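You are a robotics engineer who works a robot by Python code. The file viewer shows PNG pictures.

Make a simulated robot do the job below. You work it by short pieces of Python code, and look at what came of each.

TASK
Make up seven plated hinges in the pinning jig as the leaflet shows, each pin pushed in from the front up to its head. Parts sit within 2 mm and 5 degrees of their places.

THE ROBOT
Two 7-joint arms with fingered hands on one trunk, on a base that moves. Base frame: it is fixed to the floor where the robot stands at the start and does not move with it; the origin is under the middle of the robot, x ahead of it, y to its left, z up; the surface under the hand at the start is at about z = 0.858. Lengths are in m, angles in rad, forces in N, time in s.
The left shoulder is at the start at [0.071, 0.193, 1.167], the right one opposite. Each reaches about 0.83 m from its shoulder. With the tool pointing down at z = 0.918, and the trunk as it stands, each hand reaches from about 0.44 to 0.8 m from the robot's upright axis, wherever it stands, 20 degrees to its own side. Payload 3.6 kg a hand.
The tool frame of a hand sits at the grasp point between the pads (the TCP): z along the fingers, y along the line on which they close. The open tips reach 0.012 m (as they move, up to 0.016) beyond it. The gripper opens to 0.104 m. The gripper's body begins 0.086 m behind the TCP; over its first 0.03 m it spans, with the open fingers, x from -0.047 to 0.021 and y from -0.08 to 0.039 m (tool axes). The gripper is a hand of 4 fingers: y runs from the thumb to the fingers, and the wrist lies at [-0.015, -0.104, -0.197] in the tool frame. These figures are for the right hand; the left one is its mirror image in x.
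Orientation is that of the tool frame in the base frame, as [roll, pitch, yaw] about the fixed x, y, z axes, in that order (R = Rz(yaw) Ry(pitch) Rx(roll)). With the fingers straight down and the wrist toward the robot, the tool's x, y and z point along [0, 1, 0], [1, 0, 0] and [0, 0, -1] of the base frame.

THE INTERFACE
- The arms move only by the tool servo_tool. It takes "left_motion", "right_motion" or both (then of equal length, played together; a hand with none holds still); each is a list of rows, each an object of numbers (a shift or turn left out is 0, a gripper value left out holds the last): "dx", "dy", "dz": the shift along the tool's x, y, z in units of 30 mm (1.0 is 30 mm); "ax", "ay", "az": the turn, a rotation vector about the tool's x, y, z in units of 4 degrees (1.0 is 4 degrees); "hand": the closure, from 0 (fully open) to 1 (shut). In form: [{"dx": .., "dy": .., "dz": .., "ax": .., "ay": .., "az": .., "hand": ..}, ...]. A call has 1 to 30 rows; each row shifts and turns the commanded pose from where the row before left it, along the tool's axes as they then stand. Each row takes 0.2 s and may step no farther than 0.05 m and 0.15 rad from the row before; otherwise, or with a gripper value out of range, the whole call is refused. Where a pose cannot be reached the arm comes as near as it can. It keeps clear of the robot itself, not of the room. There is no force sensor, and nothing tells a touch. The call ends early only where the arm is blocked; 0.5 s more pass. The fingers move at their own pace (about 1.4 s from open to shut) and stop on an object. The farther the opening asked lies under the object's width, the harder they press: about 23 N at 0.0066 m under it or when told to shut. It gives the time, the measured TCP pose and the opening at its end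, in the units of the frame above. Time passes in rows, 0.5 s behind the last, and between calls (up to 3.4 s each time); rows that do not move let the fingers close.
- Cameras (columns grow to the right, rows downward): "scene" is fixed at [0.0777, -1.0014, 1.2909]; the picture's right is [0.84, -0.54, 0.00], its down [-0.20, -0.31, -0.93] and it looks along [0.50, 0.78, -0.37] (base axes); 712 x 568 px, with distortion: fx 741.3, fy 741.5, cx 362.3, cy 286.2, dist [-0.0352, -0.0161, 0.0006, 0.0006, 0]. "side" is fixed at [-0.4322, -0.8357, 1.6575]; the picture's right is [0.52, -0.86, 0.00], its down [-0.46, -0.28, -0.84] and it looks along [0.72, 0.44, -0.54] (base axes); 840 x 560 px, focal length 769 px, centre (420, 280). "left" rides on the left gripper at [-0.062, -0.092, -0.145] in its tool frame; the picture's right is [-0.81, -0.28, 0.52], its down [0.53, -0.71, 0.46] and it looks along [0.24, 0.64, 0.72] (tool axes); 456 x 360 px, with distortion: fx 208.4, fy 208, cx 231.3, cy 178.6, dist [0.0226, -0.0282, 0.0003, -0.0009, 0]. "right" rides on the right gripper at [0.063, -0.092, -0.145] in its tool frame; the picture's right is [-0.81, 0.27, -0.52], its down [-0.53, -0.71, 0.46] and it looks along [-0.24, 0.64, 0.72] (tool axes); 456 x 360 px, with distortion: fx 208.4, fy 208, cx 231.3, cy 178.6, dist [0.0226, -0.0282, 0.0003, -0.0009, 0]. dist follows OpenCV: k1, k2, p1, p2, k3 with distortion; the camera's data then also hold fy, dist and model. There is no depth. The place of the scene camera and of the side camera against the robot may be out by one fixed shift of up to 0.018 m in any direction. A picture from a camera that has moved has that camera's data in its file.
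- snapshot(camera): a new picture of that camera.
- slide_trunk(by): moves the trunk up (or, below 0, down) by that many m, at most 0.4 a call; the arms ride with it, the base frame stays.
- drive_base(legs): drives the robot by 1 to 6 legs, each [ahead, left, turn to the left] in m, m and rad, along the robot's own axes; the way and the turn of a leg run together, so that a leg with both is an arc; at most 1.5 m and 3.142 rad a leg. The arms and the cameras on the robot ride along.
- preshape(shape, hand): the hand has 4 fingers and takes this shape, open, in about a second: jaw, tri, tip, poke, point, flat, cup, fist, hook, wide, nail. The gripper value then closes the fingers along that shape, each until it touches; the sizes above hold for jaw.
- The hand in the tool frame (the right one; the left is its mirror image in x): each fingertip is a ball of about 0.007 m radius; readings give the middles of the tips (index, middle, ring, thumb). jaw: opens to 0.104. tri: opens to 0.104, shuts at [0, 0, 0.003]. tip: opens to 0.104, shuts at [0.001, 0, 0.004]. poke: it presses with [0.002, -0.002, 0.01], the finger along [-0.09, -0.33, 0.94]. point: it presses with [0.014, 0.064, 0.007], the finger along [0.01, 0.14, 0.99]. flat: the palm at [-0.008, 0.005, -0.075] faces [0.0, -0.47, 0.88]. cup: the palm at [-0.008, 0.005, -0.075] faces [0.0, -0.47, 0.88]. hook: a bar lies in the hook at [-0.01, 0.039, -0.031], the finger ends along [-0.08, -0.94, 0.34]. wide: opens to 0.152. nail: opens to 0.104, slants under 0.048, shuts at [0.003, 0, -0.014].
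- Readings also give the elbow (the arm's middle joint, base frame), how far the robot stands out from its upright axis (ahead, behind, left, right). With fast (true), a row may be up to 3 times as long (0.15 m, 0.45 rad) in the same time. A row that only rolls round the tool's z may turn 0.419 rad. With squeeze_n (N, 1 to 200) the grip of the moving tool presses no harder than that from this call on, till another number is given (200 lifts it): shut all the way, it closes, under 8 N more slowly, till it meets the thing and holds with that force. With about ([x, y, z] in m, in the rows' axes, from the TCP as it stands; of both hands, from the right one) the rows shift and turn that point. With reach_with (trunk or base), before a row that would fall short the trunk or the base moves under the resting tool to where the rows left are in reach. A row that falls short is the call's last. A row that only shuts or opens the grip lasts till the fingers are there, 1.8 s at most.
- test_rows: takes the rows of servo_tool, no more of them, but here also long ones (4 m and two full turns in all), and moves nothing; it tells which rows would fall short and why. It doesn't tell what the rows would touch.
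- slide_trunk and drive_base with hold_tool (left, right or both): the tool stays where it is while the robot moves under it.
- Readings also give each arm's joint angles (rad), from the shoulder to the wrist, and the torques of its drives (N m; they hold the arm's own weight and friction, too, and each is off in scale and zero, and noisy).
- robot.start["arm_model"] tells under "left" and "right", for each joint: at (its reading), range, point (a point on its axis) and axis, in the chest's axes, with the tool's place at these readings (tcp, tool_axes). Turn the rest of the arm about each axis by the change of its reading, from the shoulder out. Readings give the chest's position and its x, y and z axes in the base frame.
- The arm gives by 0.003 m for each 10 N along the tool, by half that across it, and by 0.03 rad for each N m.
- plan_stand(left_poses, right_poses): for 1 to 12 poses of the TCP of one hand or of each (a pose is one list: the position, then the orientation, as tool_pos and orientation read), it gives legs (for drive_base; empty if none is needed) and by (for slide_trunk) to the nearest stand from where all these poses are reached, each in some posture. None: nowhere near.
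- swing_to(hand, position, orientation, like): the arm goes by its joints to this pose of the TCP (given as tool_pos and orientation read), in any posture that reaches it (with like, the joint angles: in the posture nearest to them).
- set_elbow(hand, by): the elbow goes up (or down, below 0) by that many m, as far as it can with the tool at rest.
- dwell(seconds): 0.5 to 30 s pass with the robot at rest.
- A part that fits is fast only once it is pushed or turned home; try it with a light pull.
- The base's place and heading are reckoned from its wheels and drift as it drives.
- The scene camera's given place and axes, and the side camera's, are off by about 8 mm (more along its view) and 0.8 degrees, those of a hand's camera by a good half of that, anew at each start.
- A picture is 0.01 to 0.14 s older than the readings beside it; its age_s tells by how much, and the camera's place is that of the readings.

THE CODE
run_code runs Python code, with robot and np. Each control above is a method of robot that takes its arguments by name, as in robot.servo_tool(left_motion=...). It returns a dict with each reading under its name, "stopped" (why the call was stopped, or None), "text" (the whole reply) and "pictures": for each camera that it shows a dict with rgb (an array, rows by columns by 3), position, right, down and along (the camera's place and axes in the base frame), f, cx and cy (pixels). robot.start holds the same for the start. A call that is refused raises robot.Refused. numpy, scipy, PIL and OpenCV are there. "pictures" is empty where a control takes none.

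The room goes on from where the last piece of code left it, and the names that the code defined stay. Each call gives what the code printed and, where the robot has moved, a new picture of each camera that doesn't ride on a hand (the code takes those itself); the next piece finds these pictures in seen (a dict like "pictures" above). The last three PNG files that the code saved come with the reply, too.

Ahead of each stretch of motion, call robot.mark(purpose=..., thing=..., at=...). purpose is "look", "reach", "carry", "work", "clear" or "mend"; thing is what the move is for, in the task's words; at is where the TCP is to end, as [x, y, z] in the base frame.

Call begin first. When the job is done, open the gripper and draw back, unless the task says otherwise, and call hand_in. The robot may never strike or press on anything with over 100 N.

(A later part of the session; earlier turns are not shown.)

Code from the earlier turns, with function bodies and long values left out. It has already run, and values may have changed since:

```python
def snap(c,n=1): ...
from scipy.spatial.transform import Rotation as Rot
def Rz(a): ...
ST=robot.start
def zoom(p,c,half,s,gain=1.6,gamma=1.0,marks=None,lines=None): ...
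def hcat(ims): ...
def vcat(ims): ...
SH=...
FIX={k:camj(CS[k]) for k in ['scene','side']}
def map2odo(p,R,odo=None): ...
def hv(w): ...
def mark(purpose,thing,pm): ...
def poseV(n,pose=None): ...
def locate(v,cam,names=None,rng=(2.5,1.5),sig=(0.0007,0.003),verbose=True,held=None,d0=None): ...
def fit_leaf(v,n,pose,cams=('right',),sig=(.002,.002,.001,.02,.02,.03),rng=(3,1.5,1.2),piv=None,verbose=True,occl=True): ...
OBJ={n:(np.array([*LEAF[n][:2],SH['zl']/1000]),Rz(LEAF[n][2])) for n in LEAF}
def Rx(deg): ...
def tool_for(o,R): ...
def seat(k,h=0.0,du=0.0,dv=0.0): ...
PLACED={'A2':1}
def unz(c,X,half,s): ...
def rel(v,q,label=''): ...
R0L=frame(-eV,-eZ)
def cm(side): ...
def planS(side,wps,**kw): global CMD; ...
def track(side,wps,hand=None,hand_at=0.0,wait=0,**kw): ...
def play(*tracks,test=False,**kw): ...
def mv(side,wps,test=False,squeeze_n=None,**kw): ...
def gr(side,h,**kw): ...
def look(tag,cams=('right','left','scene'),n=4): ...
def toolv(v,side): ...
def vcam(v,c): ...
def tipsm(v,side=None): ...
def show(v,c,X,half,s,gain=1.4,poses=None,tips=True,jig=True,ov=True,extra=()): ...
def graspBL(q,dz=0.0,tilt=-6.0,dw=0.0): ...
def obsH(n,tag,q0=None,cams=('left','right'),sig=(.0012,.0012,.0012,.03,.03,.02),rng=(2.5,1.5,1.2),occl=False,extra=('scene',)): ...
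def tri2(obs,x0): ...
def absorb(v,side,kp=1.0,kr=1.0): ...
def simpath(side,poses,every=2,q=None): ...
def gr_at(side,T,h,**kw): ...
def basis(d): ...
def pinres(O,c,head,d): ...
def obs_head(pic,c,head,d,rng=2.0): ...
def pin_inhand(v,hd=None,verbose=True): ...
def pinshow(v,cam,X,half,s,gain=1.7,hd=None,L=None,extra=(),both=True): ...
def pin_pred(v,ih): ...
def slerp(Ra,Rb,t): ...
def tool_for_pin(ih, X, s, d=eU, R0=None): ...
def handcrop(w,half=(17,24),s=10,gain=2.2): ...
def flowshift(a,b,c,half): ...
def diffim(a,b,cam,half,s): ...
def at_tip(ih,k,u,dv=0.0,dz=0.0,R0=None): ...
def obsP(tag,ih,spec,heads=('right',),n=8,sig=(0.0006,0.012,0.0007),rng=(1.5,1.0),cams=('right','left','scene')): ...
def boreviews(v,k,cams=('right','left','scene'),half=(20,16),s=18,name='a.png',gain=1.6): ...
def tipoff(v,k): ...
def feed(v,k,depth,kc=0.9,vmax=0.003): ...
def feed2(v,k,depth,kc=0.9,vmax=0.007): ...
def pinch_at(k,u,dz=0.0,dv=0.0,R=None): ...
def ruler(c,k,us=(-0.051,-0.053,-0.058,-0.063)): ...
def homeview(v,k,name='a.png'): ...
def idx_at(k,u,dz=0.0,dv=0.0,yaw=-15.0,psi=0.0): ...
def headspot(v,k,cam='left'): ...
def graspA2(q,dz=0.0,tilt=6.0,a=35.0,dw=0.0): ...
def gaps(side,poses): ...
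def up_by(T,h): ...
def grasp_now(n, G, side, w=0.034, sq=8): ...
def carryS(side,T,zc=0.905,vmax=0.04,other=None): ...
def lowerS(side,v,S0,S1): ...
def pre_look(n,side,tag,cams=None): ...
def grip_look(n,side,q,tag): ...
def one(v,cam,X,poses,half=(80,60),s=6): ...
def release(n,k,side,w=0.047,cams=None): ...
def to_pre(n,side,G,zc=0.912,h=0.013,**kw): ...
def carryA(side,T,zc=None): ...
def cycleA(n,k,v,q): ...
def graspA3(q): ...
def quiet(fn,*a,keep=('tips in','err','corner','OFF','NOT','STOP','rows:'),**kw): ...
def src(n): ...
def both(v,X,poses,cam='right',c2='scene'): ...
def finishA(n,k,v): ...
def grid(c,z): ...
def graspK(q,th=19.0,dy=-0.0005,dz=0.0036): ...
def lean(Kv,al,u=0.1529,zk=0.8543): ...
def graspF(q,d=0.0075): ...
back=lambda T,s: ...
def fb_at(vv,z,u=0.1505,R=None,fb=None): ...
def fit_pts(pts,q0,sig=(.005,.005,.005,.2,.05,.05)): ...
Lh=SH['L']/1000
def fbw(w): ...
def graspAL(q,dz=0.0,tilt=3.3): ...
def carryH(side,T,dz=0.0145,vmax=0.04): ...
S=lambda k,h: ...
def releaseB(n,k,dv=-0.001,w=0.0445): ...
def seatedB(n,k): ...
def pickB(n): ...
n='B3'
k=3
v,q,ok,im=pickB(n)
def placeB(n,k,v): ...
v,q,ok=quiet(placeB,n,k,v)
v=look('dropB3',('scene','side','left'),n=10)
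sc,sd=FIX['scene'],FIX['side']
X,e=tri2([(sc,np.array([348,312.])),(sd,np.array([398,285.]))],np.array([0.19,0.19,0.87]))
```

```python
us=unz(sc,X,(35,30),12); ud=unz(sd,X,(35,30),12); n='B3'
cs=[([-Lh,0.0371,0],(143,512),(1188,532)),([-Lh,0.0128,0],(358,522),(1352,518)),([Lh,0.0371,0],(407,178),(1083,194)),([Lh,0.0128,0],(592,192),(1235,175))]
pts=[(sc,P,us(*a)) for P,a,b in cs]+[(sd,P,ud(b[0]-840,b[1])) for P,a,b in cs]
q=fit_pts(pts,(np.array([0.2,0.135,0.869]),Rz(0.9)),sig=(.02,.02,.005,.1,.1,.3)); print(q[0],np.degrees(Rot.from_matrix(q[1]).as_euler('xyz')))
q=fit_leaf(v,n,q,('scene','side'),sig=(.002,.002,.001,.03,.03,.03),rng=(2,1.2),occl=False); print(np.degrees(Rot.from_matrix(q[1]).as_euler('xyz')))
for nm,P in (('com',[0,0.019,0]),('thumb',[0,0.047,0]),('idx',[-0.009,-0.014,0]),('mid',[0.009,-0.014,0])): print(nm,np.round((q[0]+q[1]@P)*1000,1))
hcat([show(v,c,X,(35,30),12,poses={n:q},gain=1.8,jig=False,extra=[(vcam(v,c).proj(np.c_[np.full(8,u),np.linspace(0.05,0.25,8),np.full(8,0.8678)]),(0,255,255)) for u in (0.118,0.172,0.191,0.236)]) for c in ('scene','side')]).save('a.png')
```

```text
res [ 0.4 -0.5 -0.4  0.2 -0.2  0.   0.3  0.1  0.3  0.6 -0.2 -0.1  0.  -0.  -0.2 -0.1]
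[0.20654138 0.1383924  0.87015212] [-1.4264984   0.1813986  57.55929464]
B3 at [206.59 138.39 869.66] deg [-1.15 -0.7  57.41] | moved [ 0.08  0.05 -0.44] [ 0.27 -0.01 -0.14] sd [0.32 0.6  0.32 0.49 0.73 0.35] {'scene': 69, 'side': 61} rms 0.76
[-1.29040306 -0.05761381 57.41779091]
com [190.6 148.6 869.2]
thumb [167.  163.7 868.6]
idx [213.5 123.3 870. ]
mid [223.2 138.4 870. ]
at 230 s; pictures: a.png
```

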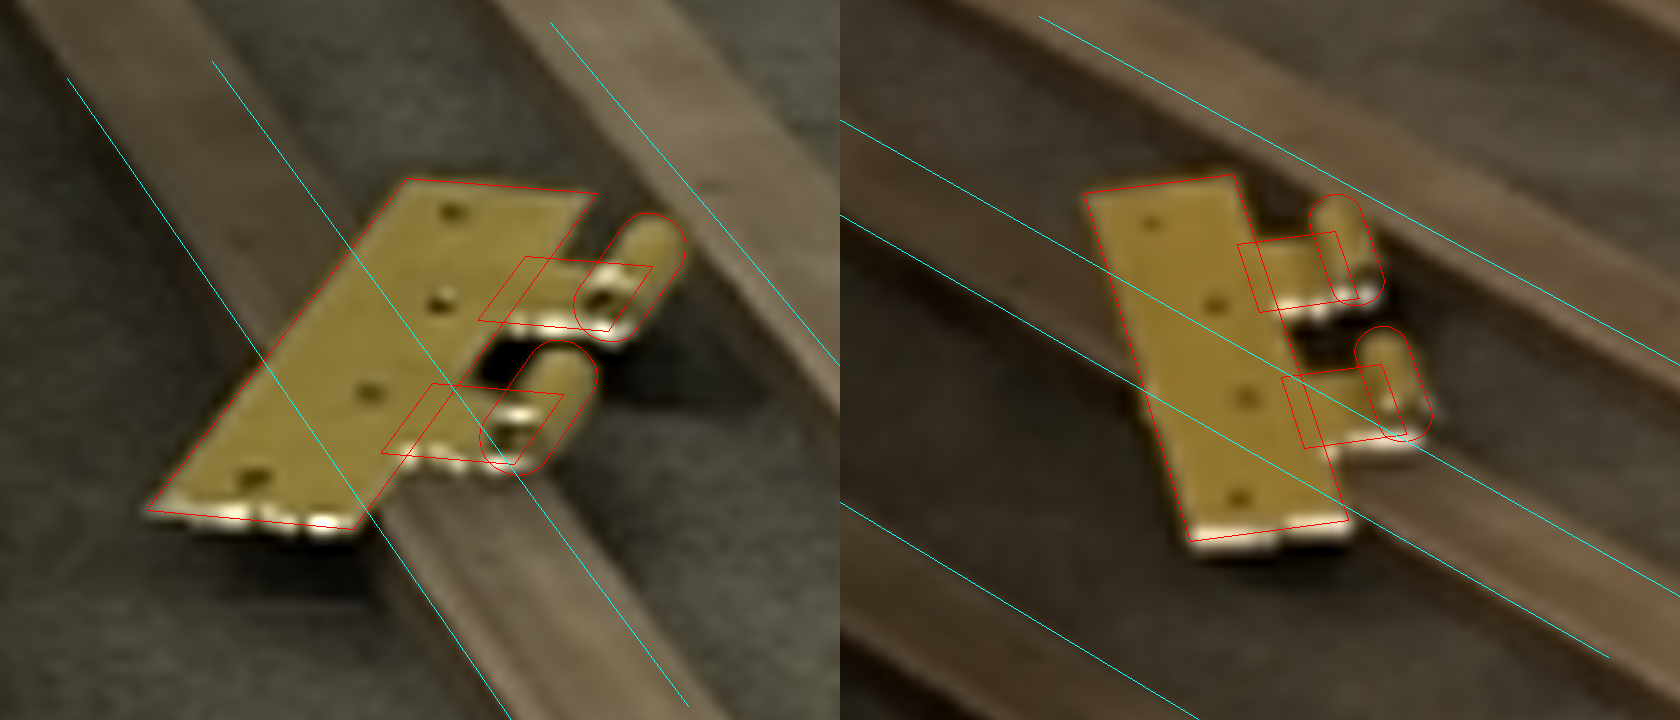

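```python
absorb(v,'left',0.7,[.3,.3,.6])
q=(np.r_[q[0][:2],SH['zl']/1000],Rz(np.radians(57.45))); qB3=q
def graspB2(q,dz=0.0,dw=0.0,du=0.0006,tilt=-7.0):
    o,R=q; return o+R@np.array([du,0.0168+dw,0.00435+dz]),R@Rx(tilt)@R0L
G=graspB2(q,dw=0.0040); p0,R0=cm('left'); mark('mend','two-knuckle leaf',G[0])
tr=track('left',[(p0+[0,0,0.016],R0),(p0+[0.02,0.005,0.025],R0),(np.r_[G[0][:2]-[0.02,0.005],0.905],G[1]),up_by(G,0.022),up_by(G,0.013)],vmax=0.04,wmax=0.14,blend=0.006,acc=0.014,vstart=0.005,vend=0.005,hand=hv(0.053),hand_at=1.5)
simpath('left',tr[1],every=3); r=play(tr,test=True); assert 'every row' in r['text']
play(tr)
v=look('preB3m',('left','scene'),n=6); locate(v,'left',rng=(4,2,1.5),sig=(0.0012,0.004))
q=fit_leaf(v,n,q,('left','scene'),sig=(.001,.001,.0003,.01,.01,.02),rng=(3,2,1.2)); rel(v,q); print(tipsm(v))
cl=vcam(v,'left'); ex=[(cl.proj(np.c_[np.full(8,u),np.linspace(0.09,0.22,8),np.full(8,0.8678)]),(0,255,255)) for u in (0.173,0.193,0.234)]
X=q[0]+q[1]@[0,0.018,0]; hcat([show(v,'left',X,(80,70),4.5,poses={n:q},gain=1.7,extra=ex),show(v,'left',X,(80,70),4.5,ov=False,gain=1.7)]).save('a.png')
```

```text
0 tcp [  0 103 908] wrist [  18  222 1096] elbow [-144  411 1241] m 0.17 e 0.0000 [ 1.23  1.99 -1.21  2.35  2.28 -0.57 -1.19]
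3 tcp [ 60 118 917] wrist [  44  239 1104] elbow [-146  415 1231] m 0.27 e 0.0000 [ 1.33  1.97 -1.24  2.24  2.19 -0.52 -0.92]
6 tcp [121 133 910] wrist [  55  240 1095] elbow [-127  401 1251] m 0.32 e 0.0000 [ 1.05  1.97 -1.06  2.19  1.72 -0.24 -0.16]
9 tcp [173 146 903] wrist [  74  227 1086] elbow [-112  403 1219] m 0.38 e 0.0000 [ 1.15  1.86 -1.09  2.13  0.99 -0.41  0.75]
11 tcp [189 150 886] wrist [  90  231 1069] elbow [-100  400 1206] m 0.46 e 0.0000 [ 1.12  1.8  -1.08  2.05  1.   -0.38  0.71]
12 rows: every row is in reach
left t 233.3 tcp [190.5 136.9 887.8] meas-cmd mm [  1.1 -13.2   1.3] mrad [ -2.7  -5.6 -25.6] width 51.3 elbow [-0.03  0.3   1.32]
   q [0.1, 2.21, -0.51, 2.04, 2.35, 0.28, -0.29] tips [[-9.1, 32.5, 3.7], [9.1, 33.1, 3.5], [-0.7, -34.1, 2.9]]
left seen-prior mm [0.56 0.16 0.64] mrad [-6.2 -3.2 -6.2] sd [0.18 0.28 0.38 1.3  2.65 1.29] n 7 297 rms 1.01
B3 at [206.76 138.26 868.82] deg [ 0.62  0.35 57.24] | moved [ 0.21 -0.07 -0.09] [ 0.36  0.58 -0.21] sd [0.14 0.12 0.15 0.3  0.35 0.24] {'left': 129, 'scene': 57} rms 1.17
  tips in leaf frame  [[-8.2, -11.9, 19.0], [10.0, -12.4, 19.2], [0.3, 54.2, 10.4]]
[[212.5, 124.8, 887.7], [222.8, 139.8, 887.9], [161.5, 167.8, 879.9]]
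at 233 s; pictures: scene, side, a.png
```

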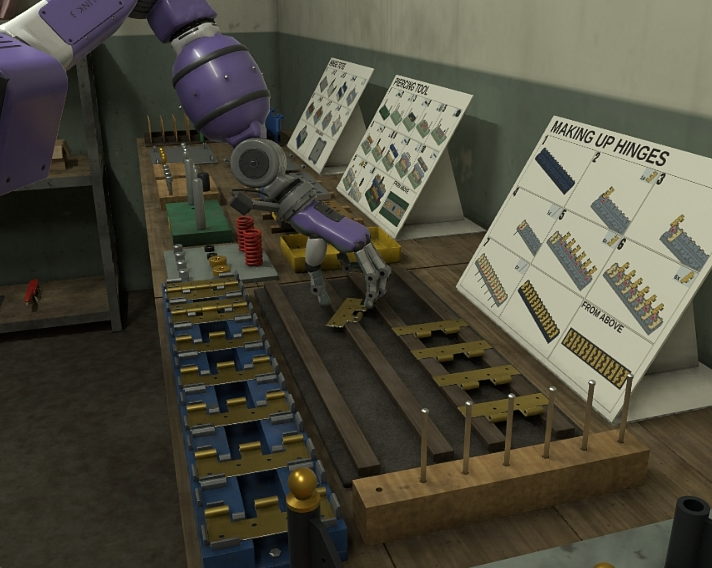

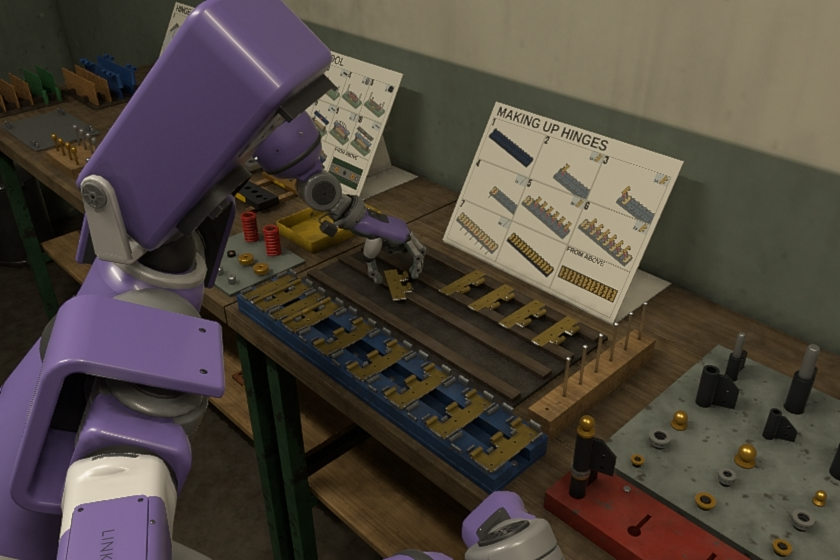

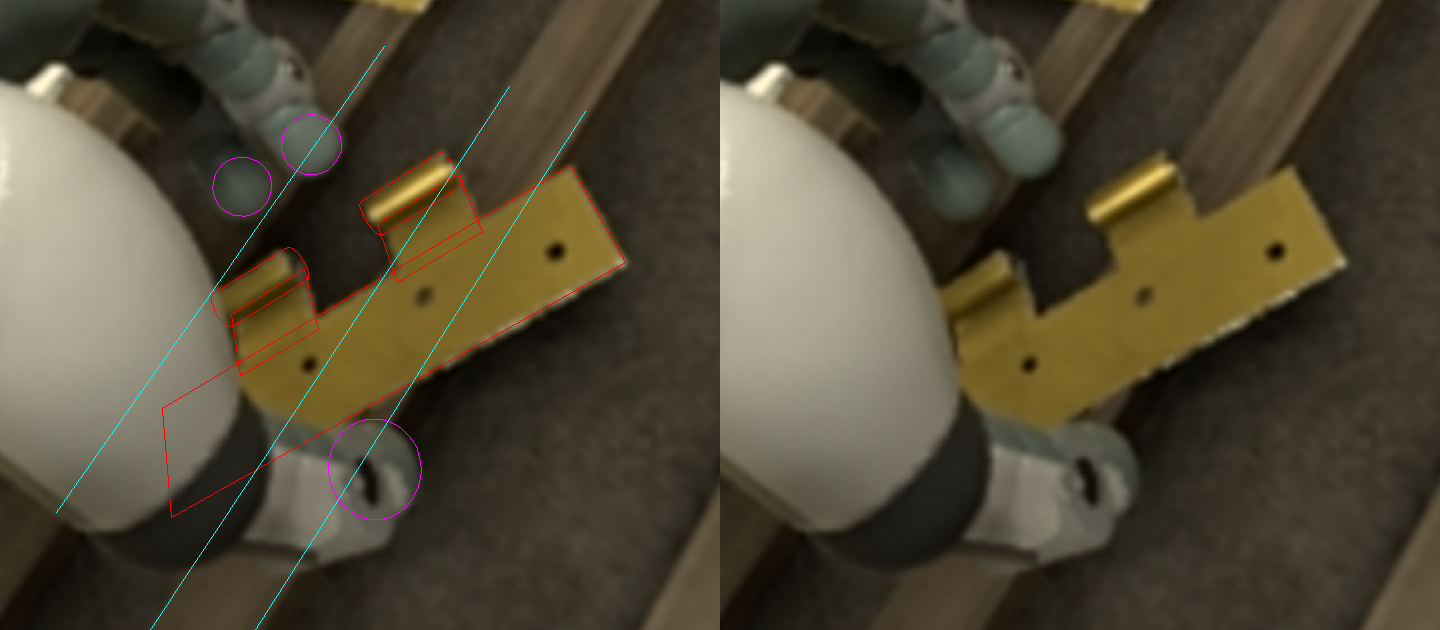

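```python
absorb(v,'left',0.9,[.5,.5,.7]); q=(np.r_[q[0][:2],SH['zl']/1000],Rz(Rot.from_matrix(q[1]).as_rotvec()[2])); qB3=q
G1=graspB2(q,dw=0.003,dz=-0.0002); G2=graspB2(q,dw=0.010)
poses,_=planS('left',[up_by(G1,0.008),G1],vmax=0.005,vstart=0.004,vend=0.003,blend=0.001); n0=len(poses)
poses+=[map2odo(G1[0]+(G2[0]-G1[0])*t,G1[1]) for t in (0.3,0.55,0.8,1.0)]
mark('mend','two-knuckle leaf',G2[0])
play(('left',poses,{n0+3:hv(0.047)}))
v=look('atB3m',('left','scene'),n=6); locate(v,'left',rng=(4,2,1.5),sig=(0.0012,0.004))
q=fit_leaf(v,n,(q[0]+q[1]@[0,0.0065,0],q[1]),('left','scene'),sig=(.002,.002,.0002,.003,.003,.04),rng=(4,2,1.2)); rel(v,q); print(tipsm(v))
X=q[0]+q[1]@[0,0.018,0]; both(v,X,{n:q},cam='left')
```

```text
left t 235.2 tcp [184.7 141.9 874.1] meas-cmd mm [  0.1 -11.3   0.6] mrad [  4.7  -3.3 -16.8] width 47.2 elbow [-0.03  0.3   1.31]
   q [0.05, 2.2, -0.51, 2.05, 2.35, 0.33, -0.3] tips [[-8.5, 30.3, 4.7], [9.0, 30.1, 4.3], [0.1, -30.1, 3.4]]
left seen-prior mm [-0.07  1.23 -0.73] mrad [ 0.1 -1.6  2.8] sd [0.15 0.3  0.39 1.36 2.63 1.33] n 8 257 rms 0.96
B3 at [200.05 142.61 869.07] deg [ 0.13  0.03 57.64] | moved [-1.32  0.72 -0.04] [0.09 0.08 0.41] sd [0.15 0.13 0.13 0.15 0.16 0.25] {'left': 116, 'scene': 44} rms 1.18
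  tips in leaf frame  [[-7.0, -11.1, 2.8], [10.6, -10.9, 3.2], [2.0, 49.0, -3.5]]
[[205.7, 130.8, 871.8], [214.9, 145.7, 872.2], [159.7, 170.5, 865.7]]
at 235 s; pictures: scene, side, a.png
```

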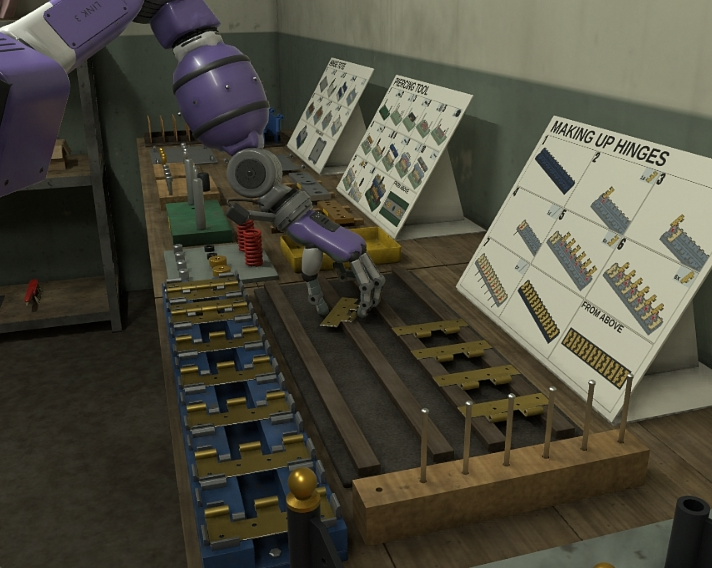

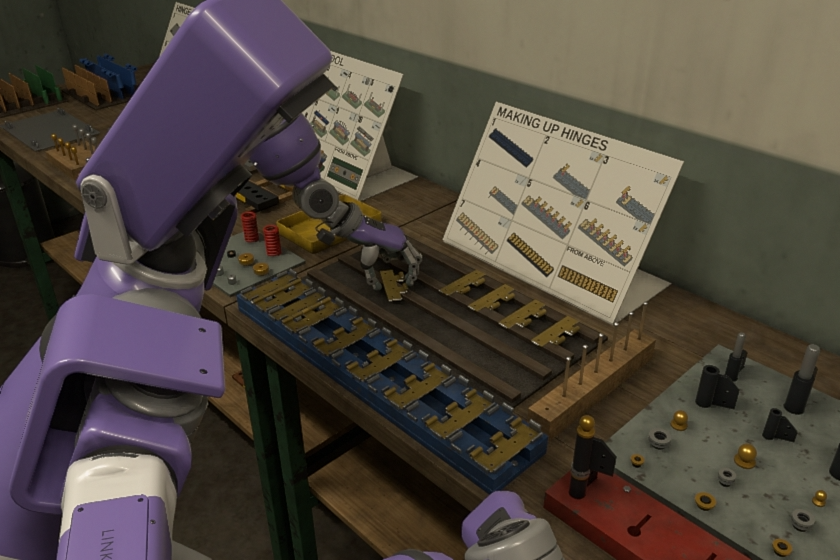

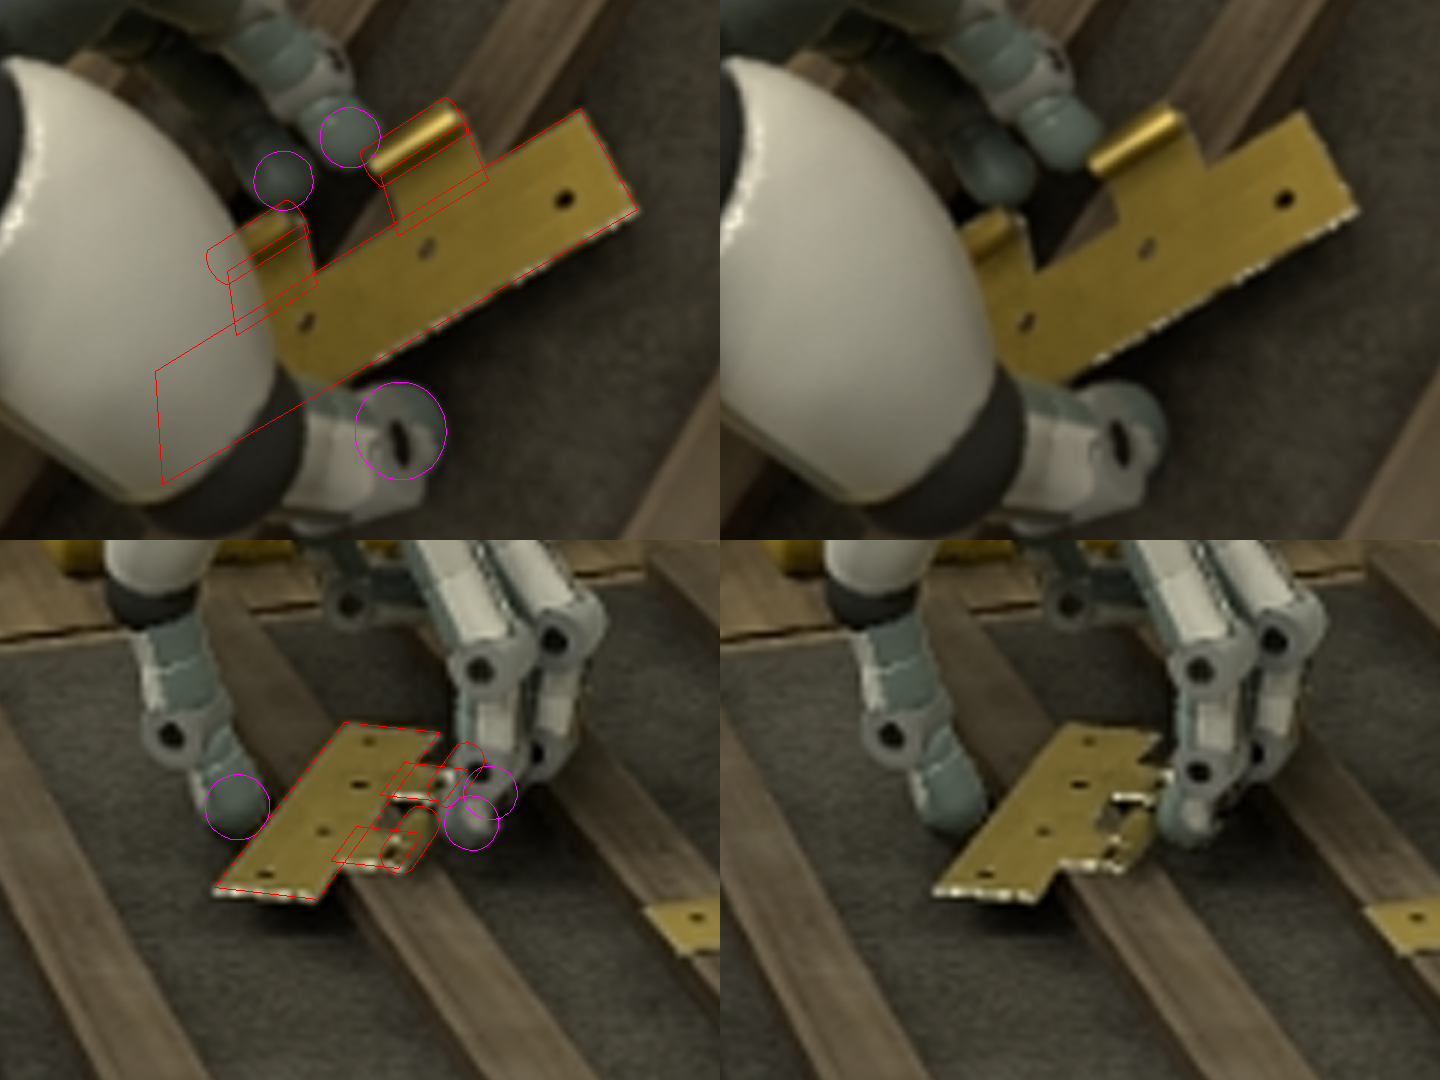

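```python
p0,R0=cm('left'); T=(p0+q[1]@[-0.0013,0,0.0006],R0)
gr_at('left',T,hv(0.035),squeeze_n=5)
OBJ[n]=q
v,q=grip_look(n,'left',(q[0]+q[1]@[0,0.002,0],q[1]),'gripB3m'); v['scene']=snap('scene',5); both(v,q[0]+q[1]@[0,0.018,0],{n:q},cam='left')
```

```text
left t 236.5 tcp [184.3 139.3 874.4] meas-cmd mm [  0.5 -12.9   0.3] mrad [  4.7  -3.3 -16.8] width 39.3 elbow [-0.03  0.3   1.31]
   q [0.05, 2.21, -0.51, 2.05, 2.36, 0.33, -0.3] tips [[-8.3, 25.2, 3.8], [8.6, 25.9, 4.6], [0.1, -27.4, 2.8]]
left seen-prior mm [-0.39  1.47  0.06] mrad [ 0.5 -1.   3.2] sd [0.14 0.28 0.37 1.22 2.55 1.25] n 10 291 rms 0.96
B3 at [196.83 143.45 868.77] deg [ 0.55 -0.2  57.7 ] | moved [-1.54 -0.24 -0.22] [0.46 0.   0.05] sd [0.31 0.17 0.4  0.55 0.41 0.44] {'left': 101} rms 1.31
  tips in leaf frame  [[-6.9, -8.7, 4.8], [9.9, -9.5, 4.0], [1.7, 43.6, -1.1]]
  in hand [-1.38 15.96  7.39] [ 7.4   0.38 -0.25]
at 236 s; pictures: scene, side, a.png
```

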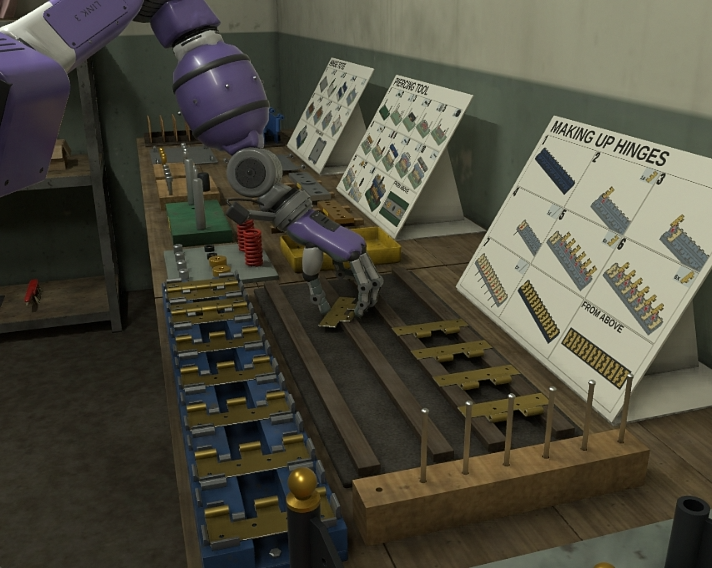

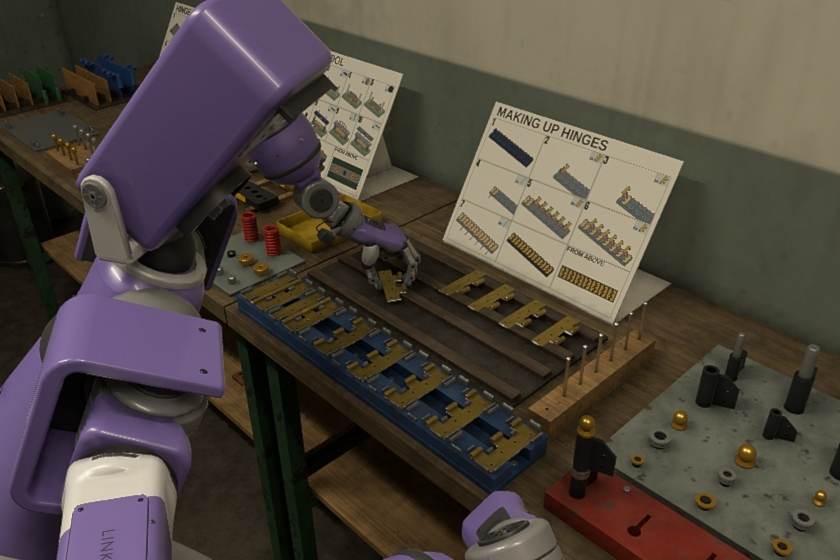

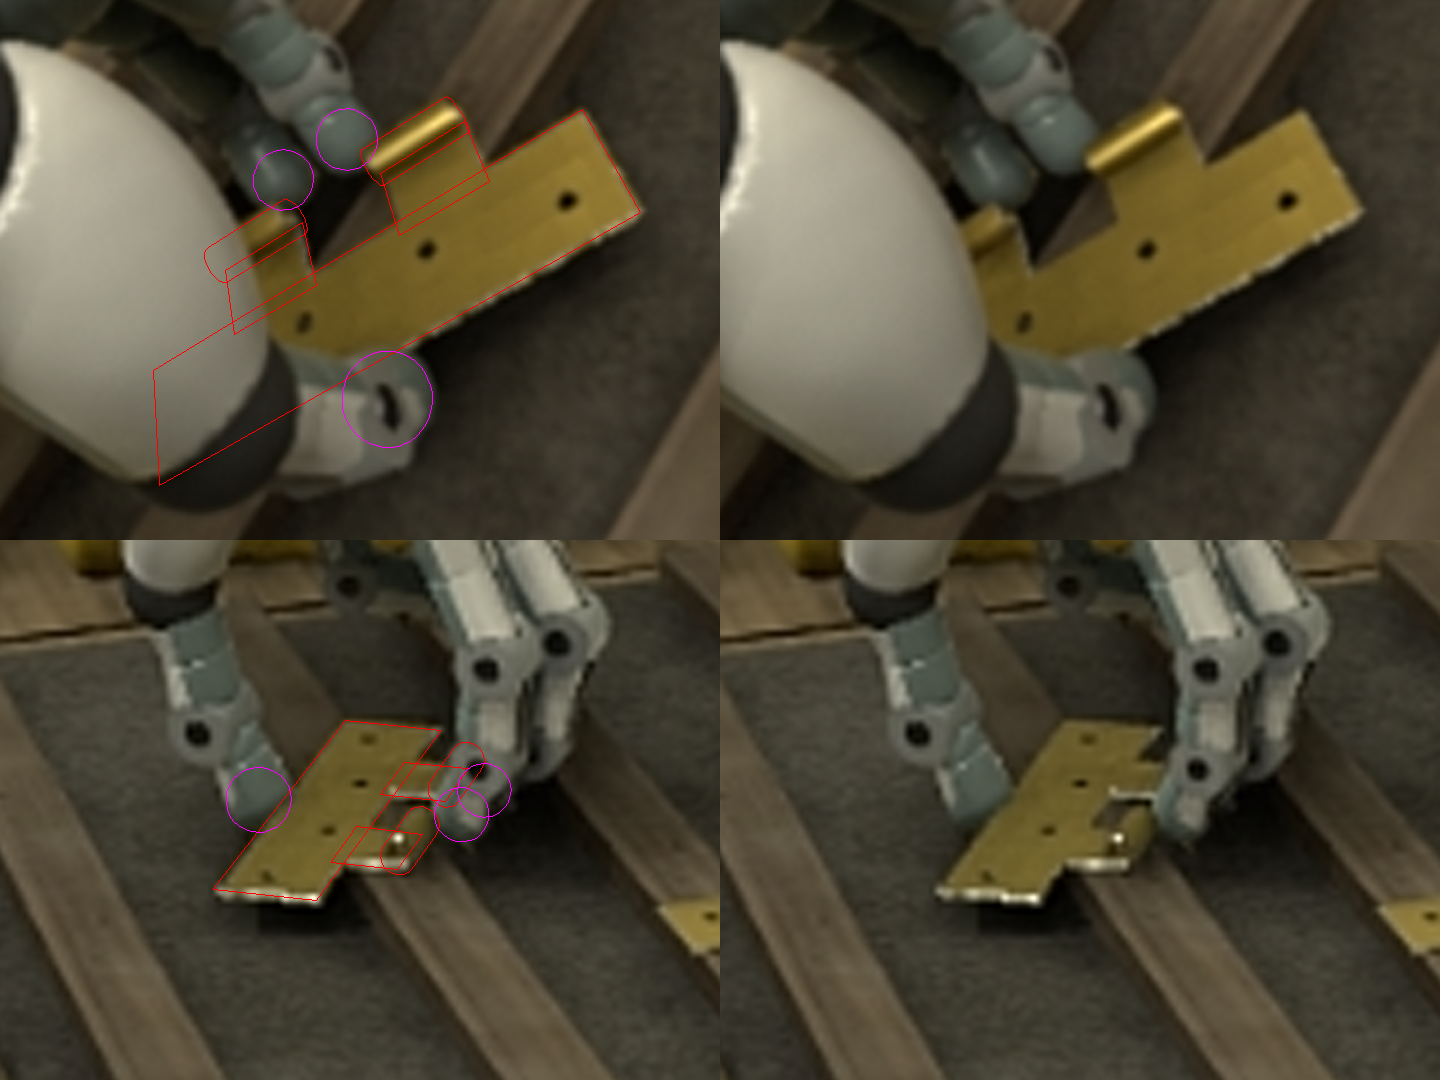

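```python
vg,qg=v,q; absorb(v,'left',0.7,[.2,.2,.5]); p0,R0=cm('left'); mark('carry','two-knuckle leaf',tool_for(*S(k,0.0055))[0])
mv('left',[(p0+[0,0,0.007],R0)],vmax=0.004,vstart=0.003,vend=0.003)
v,q=obsH(n,'liftB3m',cams=('left',),sig=(.0007,.0007,.0007,.03,.02,.02),rng=(3,1.5,1.2))
c0=vcam(vg,'left').proj(qg[0]+qg[1]@[0,0.015,0])
hcat([zoom(x['left'],c0,(60,55),6,1.7) for x in (vg,v)]).save('a.png')
```

```text
left t 237.4 tcp [186.1 138.7 881.8] meas-cmd mm [  2.5 -14.5   0.7] mrad [  5.7  -1.4 -18.4] width 33.2 elbow [-0.03  0.3   1.32]
   q [0.08, 2.22, -0.52, 2.06, 2.36, 0.32, -0.29] tips [[-8.3, 22.2, 4.0], [7.7, 22.8, 3.5], [-0.3, -22.2, 1.9]]
left seen-prior mm [ 0.08 -0.33  0.2 ] mrad [-0.5 -1.3 -0.5] sd [0.16 0.27 0.34 1.24 2.27 1.28] n 8 266 rms 0.94
B3 at [195.37 143.64 874.08] deg [ 2.41 -1.58 58.19] | moved [-1.77  0.8  -1.54] [ 2.25 -0.27  0.63] sd [0.45 0.3  0.62 0.95 0.97 0.75] {'left': 65} rms 1.69
  tips in leaf frame  [[-6.7, -7.4, 6.5], [9.3, -8.2, 6.4], [1.8, 36.6, 1.7]]
  in hand [-1.44 13.81  9.02] [ 8.38  2.46 -0.76]
at 237 s; pictures: scene, side, a.png
```

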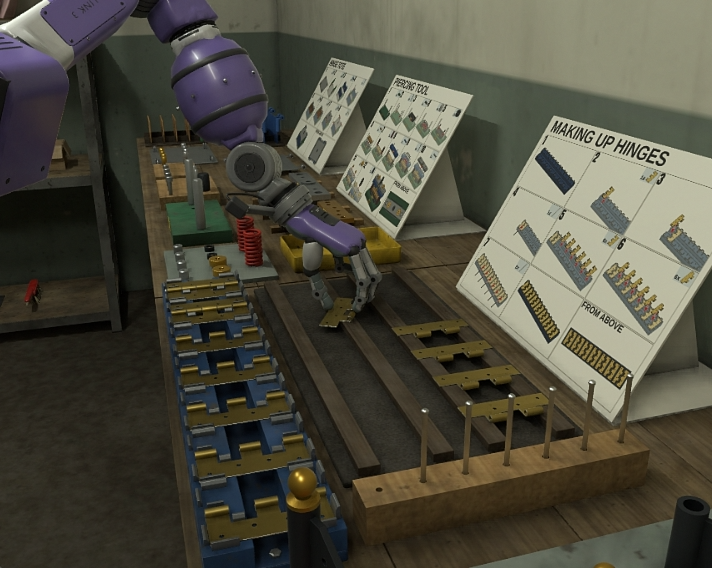

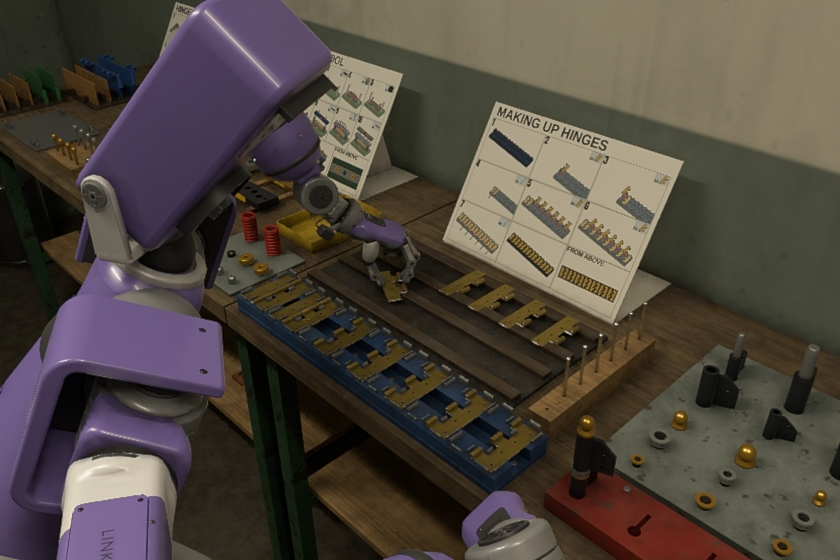

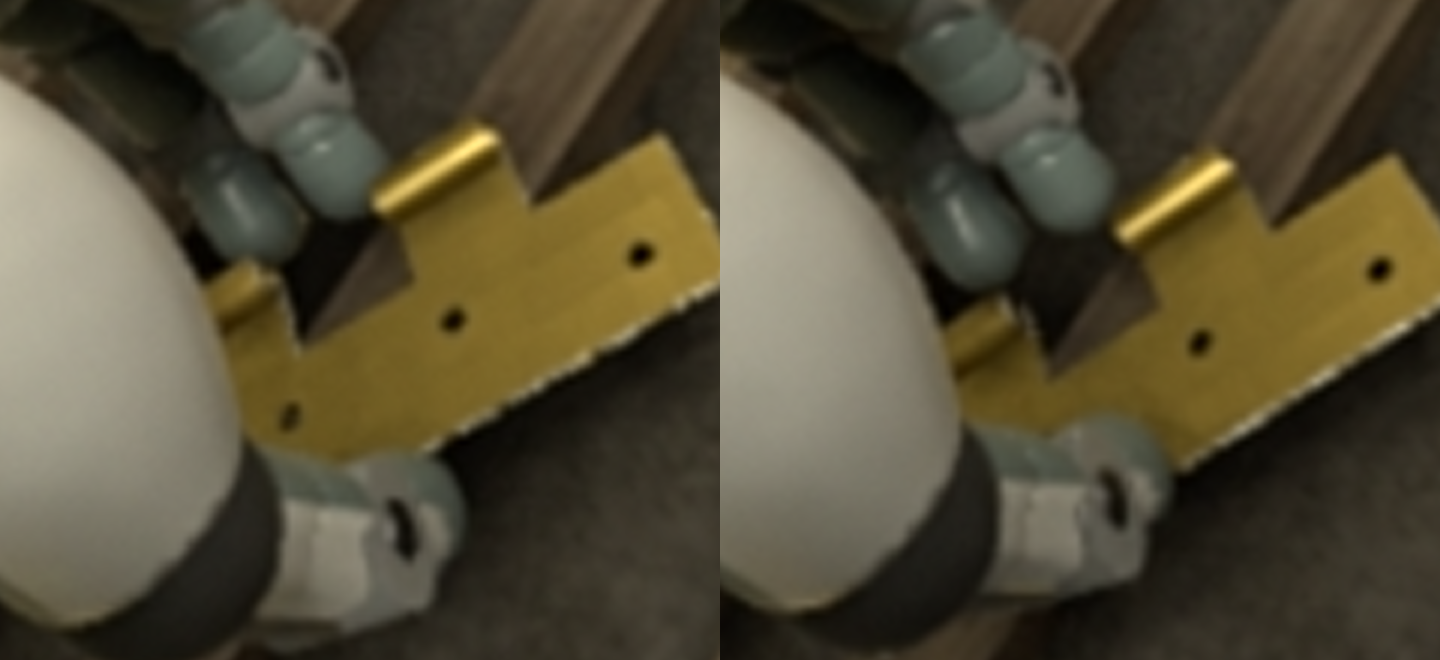

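```python
mark('mend','two-knuckle leaf',cm('left')[0]-[0,0,0.008])
gr('left',hv(0.047))
v=look('reB3',('left','scene'),n=6); locate(v,'left',rng=(3,1.5),sig=(0.001,0.004))
q=fit_leaf(v,n,(np.r_[qg[0][:2]+[-0.001,0.0005],SH['zl']/1000],Rz(np.radians(57.8))),('left','scene'),sig=(.002,.002,.0002,.003,.003,.04),rng=(4,2,1.2)); rel(v,q); print(tipsm(v))
TM=np.array([[-0.0085,0.0257,0.0037],[0.0082,0.0257,0.0041],[-0.0002,-0.0263,0.00315]])   # mean closed tips
def heights(v,q):
    p,R=toolv(v,'left'); return ((TM@R.T+p)-q[0])@q[1]*1000
print(np.round(heights(v,q),1))
both(v,q[0]+q[1]@[0,0.018,0],{n:q},cam='left')
```

```text
left t 238.2 tcp [186.3 138.6 881.8] meas-cmd mm [  2.8 -14.5   0.7] mrad [  4.6  -3.1 -18.4] width 47.1 elbow [-0.03  0.3   1.32]
   q [0.08, 2.22, -0.52, 2.06, 2.36, 0.32, -0.29] tips [[-7.7, 30.3, 3.7], [7.5, 31.0, 2.7], [-0.3, -31.4, 2.5]]
left seen-prior mm [ 0.16 -0.3   0.38] mrad [-0.8 -1.2 -0.5] sd [0.18 0.28 0.38 1.29 2.67 1.33] n 9 279 rms 1.01
B3 at [196.77 144.27 869.03] deg [ 0.11 -0.01 60.58] | moved [ 0.44 -0.52 -0.08] [0.1  0.04 2.78] sd [0.15 0.13 0.14 0.15 0.16 0.27] {'left': 108, 'scene': 42} rms 1.16
  tips in leaf frame  [[-8.3, -14.5, 12.6], [6.9, -15.9, 13.7], [2.6, 46.4, 6.1]]
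[[205.3, 129.9, 881.6], [214.0, 142.4, 882.7], [157.6, 169.3, 875.2]]
[[ -8.8  -9.8  12. ]
 [  7.8 -10.8  11.6]
 [  2.4  41.3   6. ]]
at 238 s; pictures: scene, side, a.png
```

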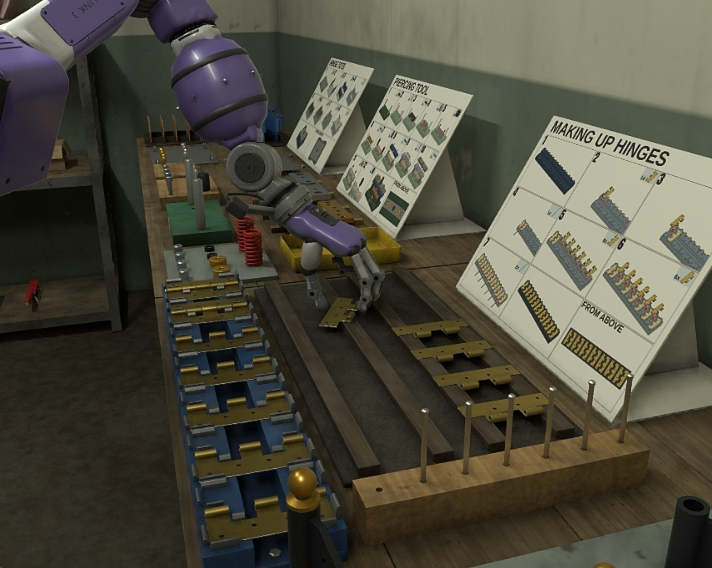

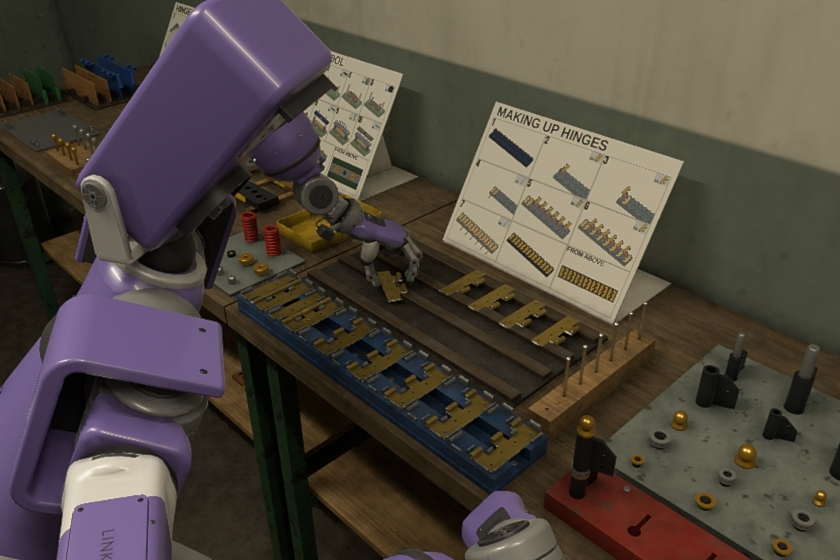

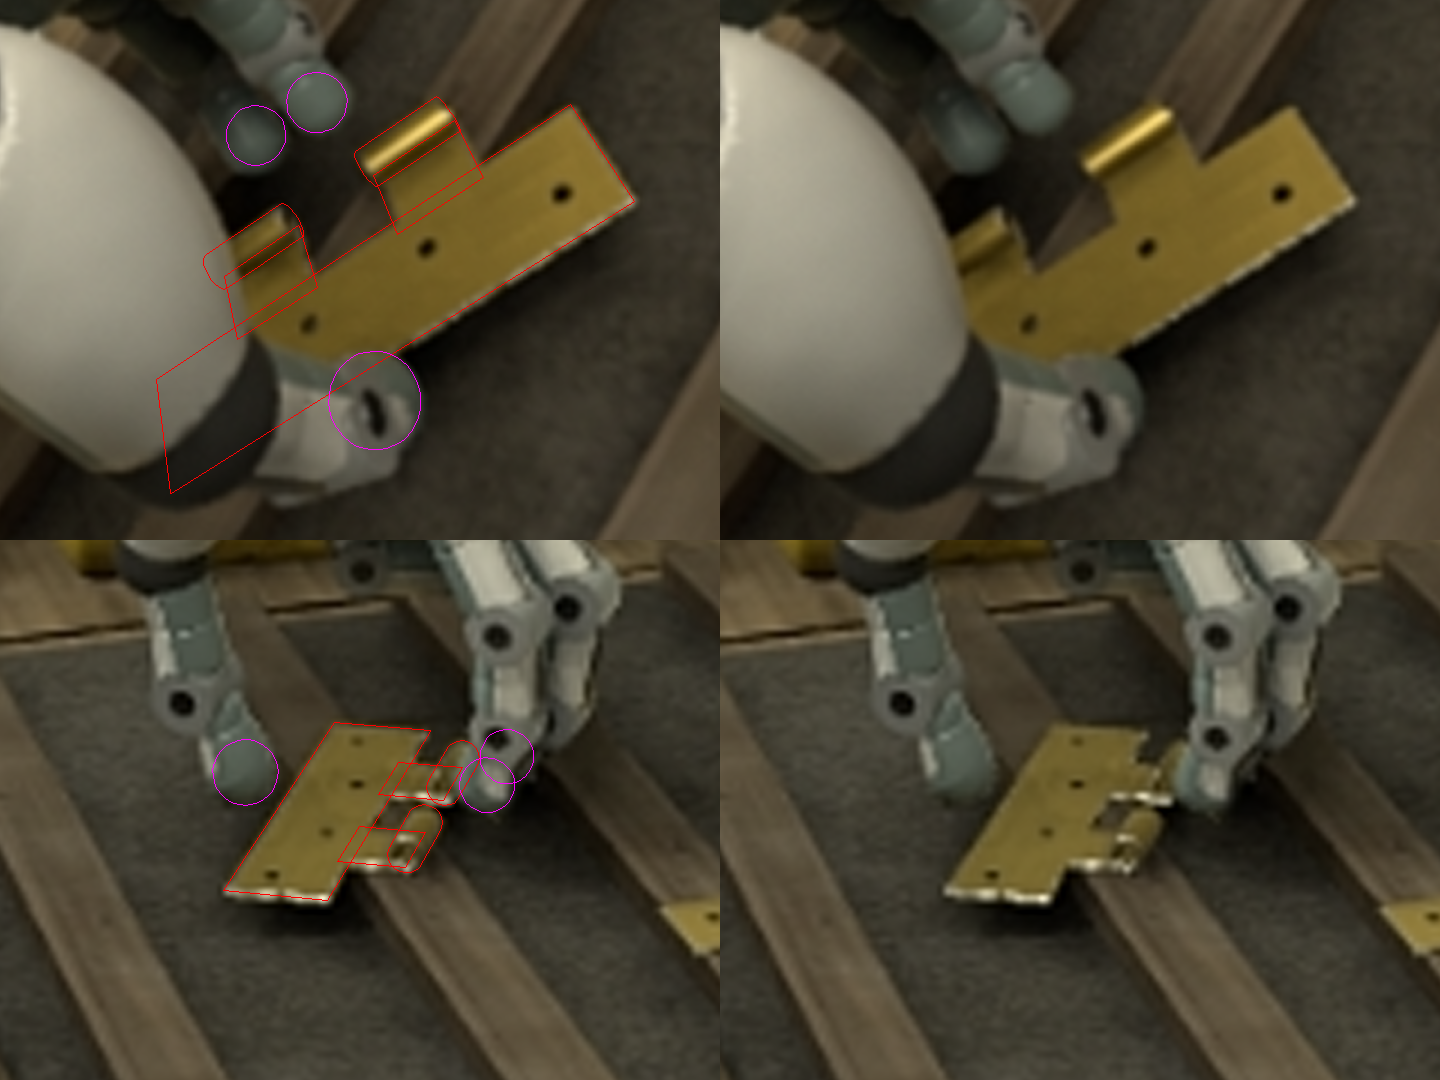

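```python
def graspB2(q,dz=0.0,dw=0.0,du=0.0002,tilt=-6.3):
    o,R=q; return o+R@np.array([du,0.0168+dw,0.0041+dz]),R@Rx(tilt)@R0L
def flat(q): return np.r_[q[0][:2],SH['zl']/1000],Rz(Rot.from_matrix(q[1]).as_euler('xyz')[2])
def relook(n,tag):
    v=look(tag,('left',),n=6); locate(v,'left',rng=(3,1.5),sig=(0.0012,0.004),verbose=False)
    q=flat(fit_leaf(v,n,OBJ[n],('left',),sig=(.001,.001,.00005,.0005,.0005,.02),rng=(2,1.2),verbose=False)); OBJ[n]=q
    H=heights(v,q); print('err',tag,'fingers z',np.round(H[:2,2],2),'thumb z %.2f'%H[2,2],'x %.2f thumb x %.2f y %.2f'%(H[:2,0].mean(),H[2,0],(H[:2,1].mean()+H[2,1])/2)); return v,q,H
def trimB(n,v,q,H,it=4):
    for i in range(it):
        ef,et=H[:2,2].mean()-3.0,H[2,2]+1.9; ex=H[:2,0].mean(); ey=(H[:2,1].mean()+H[2,1])/2-16.8
        if -0.55<ef<0.4 and -0.5<et<0.4 and abs(ex)<0.8 and abs(ey)<1.5: return v,q,H,True
        p0,R0=cm('left'); k_=0.8 if max(abs(ef),abs(et))<2 else 1.0; dr=np.degrees((ef-et)/52)*0.7 if abs(ef-et)>0.3 else 0.0
        d=-k_*np.array([ex if abs(ex)>0.4 else 0,ey if abs(ey)>0.7 else 0,(ef+et)/2])/1000
        play(('left',[map2odo(p0+q[1]@d,q[1]@Rx(dr)@q[1].T@R0)],{})); v,q,H=relook(n,'trim'+n)
    return v,q,H,False
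OBJ[n]=flat(q); absorb(v,'left',0.9,[.5,.5,.7]); G=graspB2(OBJ[n])
quiet(mv,'left',[up_by(G,0.005),G],vmax=0.004,vstart=0.004,vend=0.003,blend=0.001)
v,q,H,ok=quiet(trimB,n,*relook(n,'atB3m2')); print(ok); one(v,'left',q[0]+q[1]@[0,0.018,0],{n:q})
```

```text
err atB3m2 fingers z [3.53 3.17] thumb z -1.64 x -0.23 thumb x -0.04 y 17.81

True
at 239 s; pictures: scene, side, a.png
```

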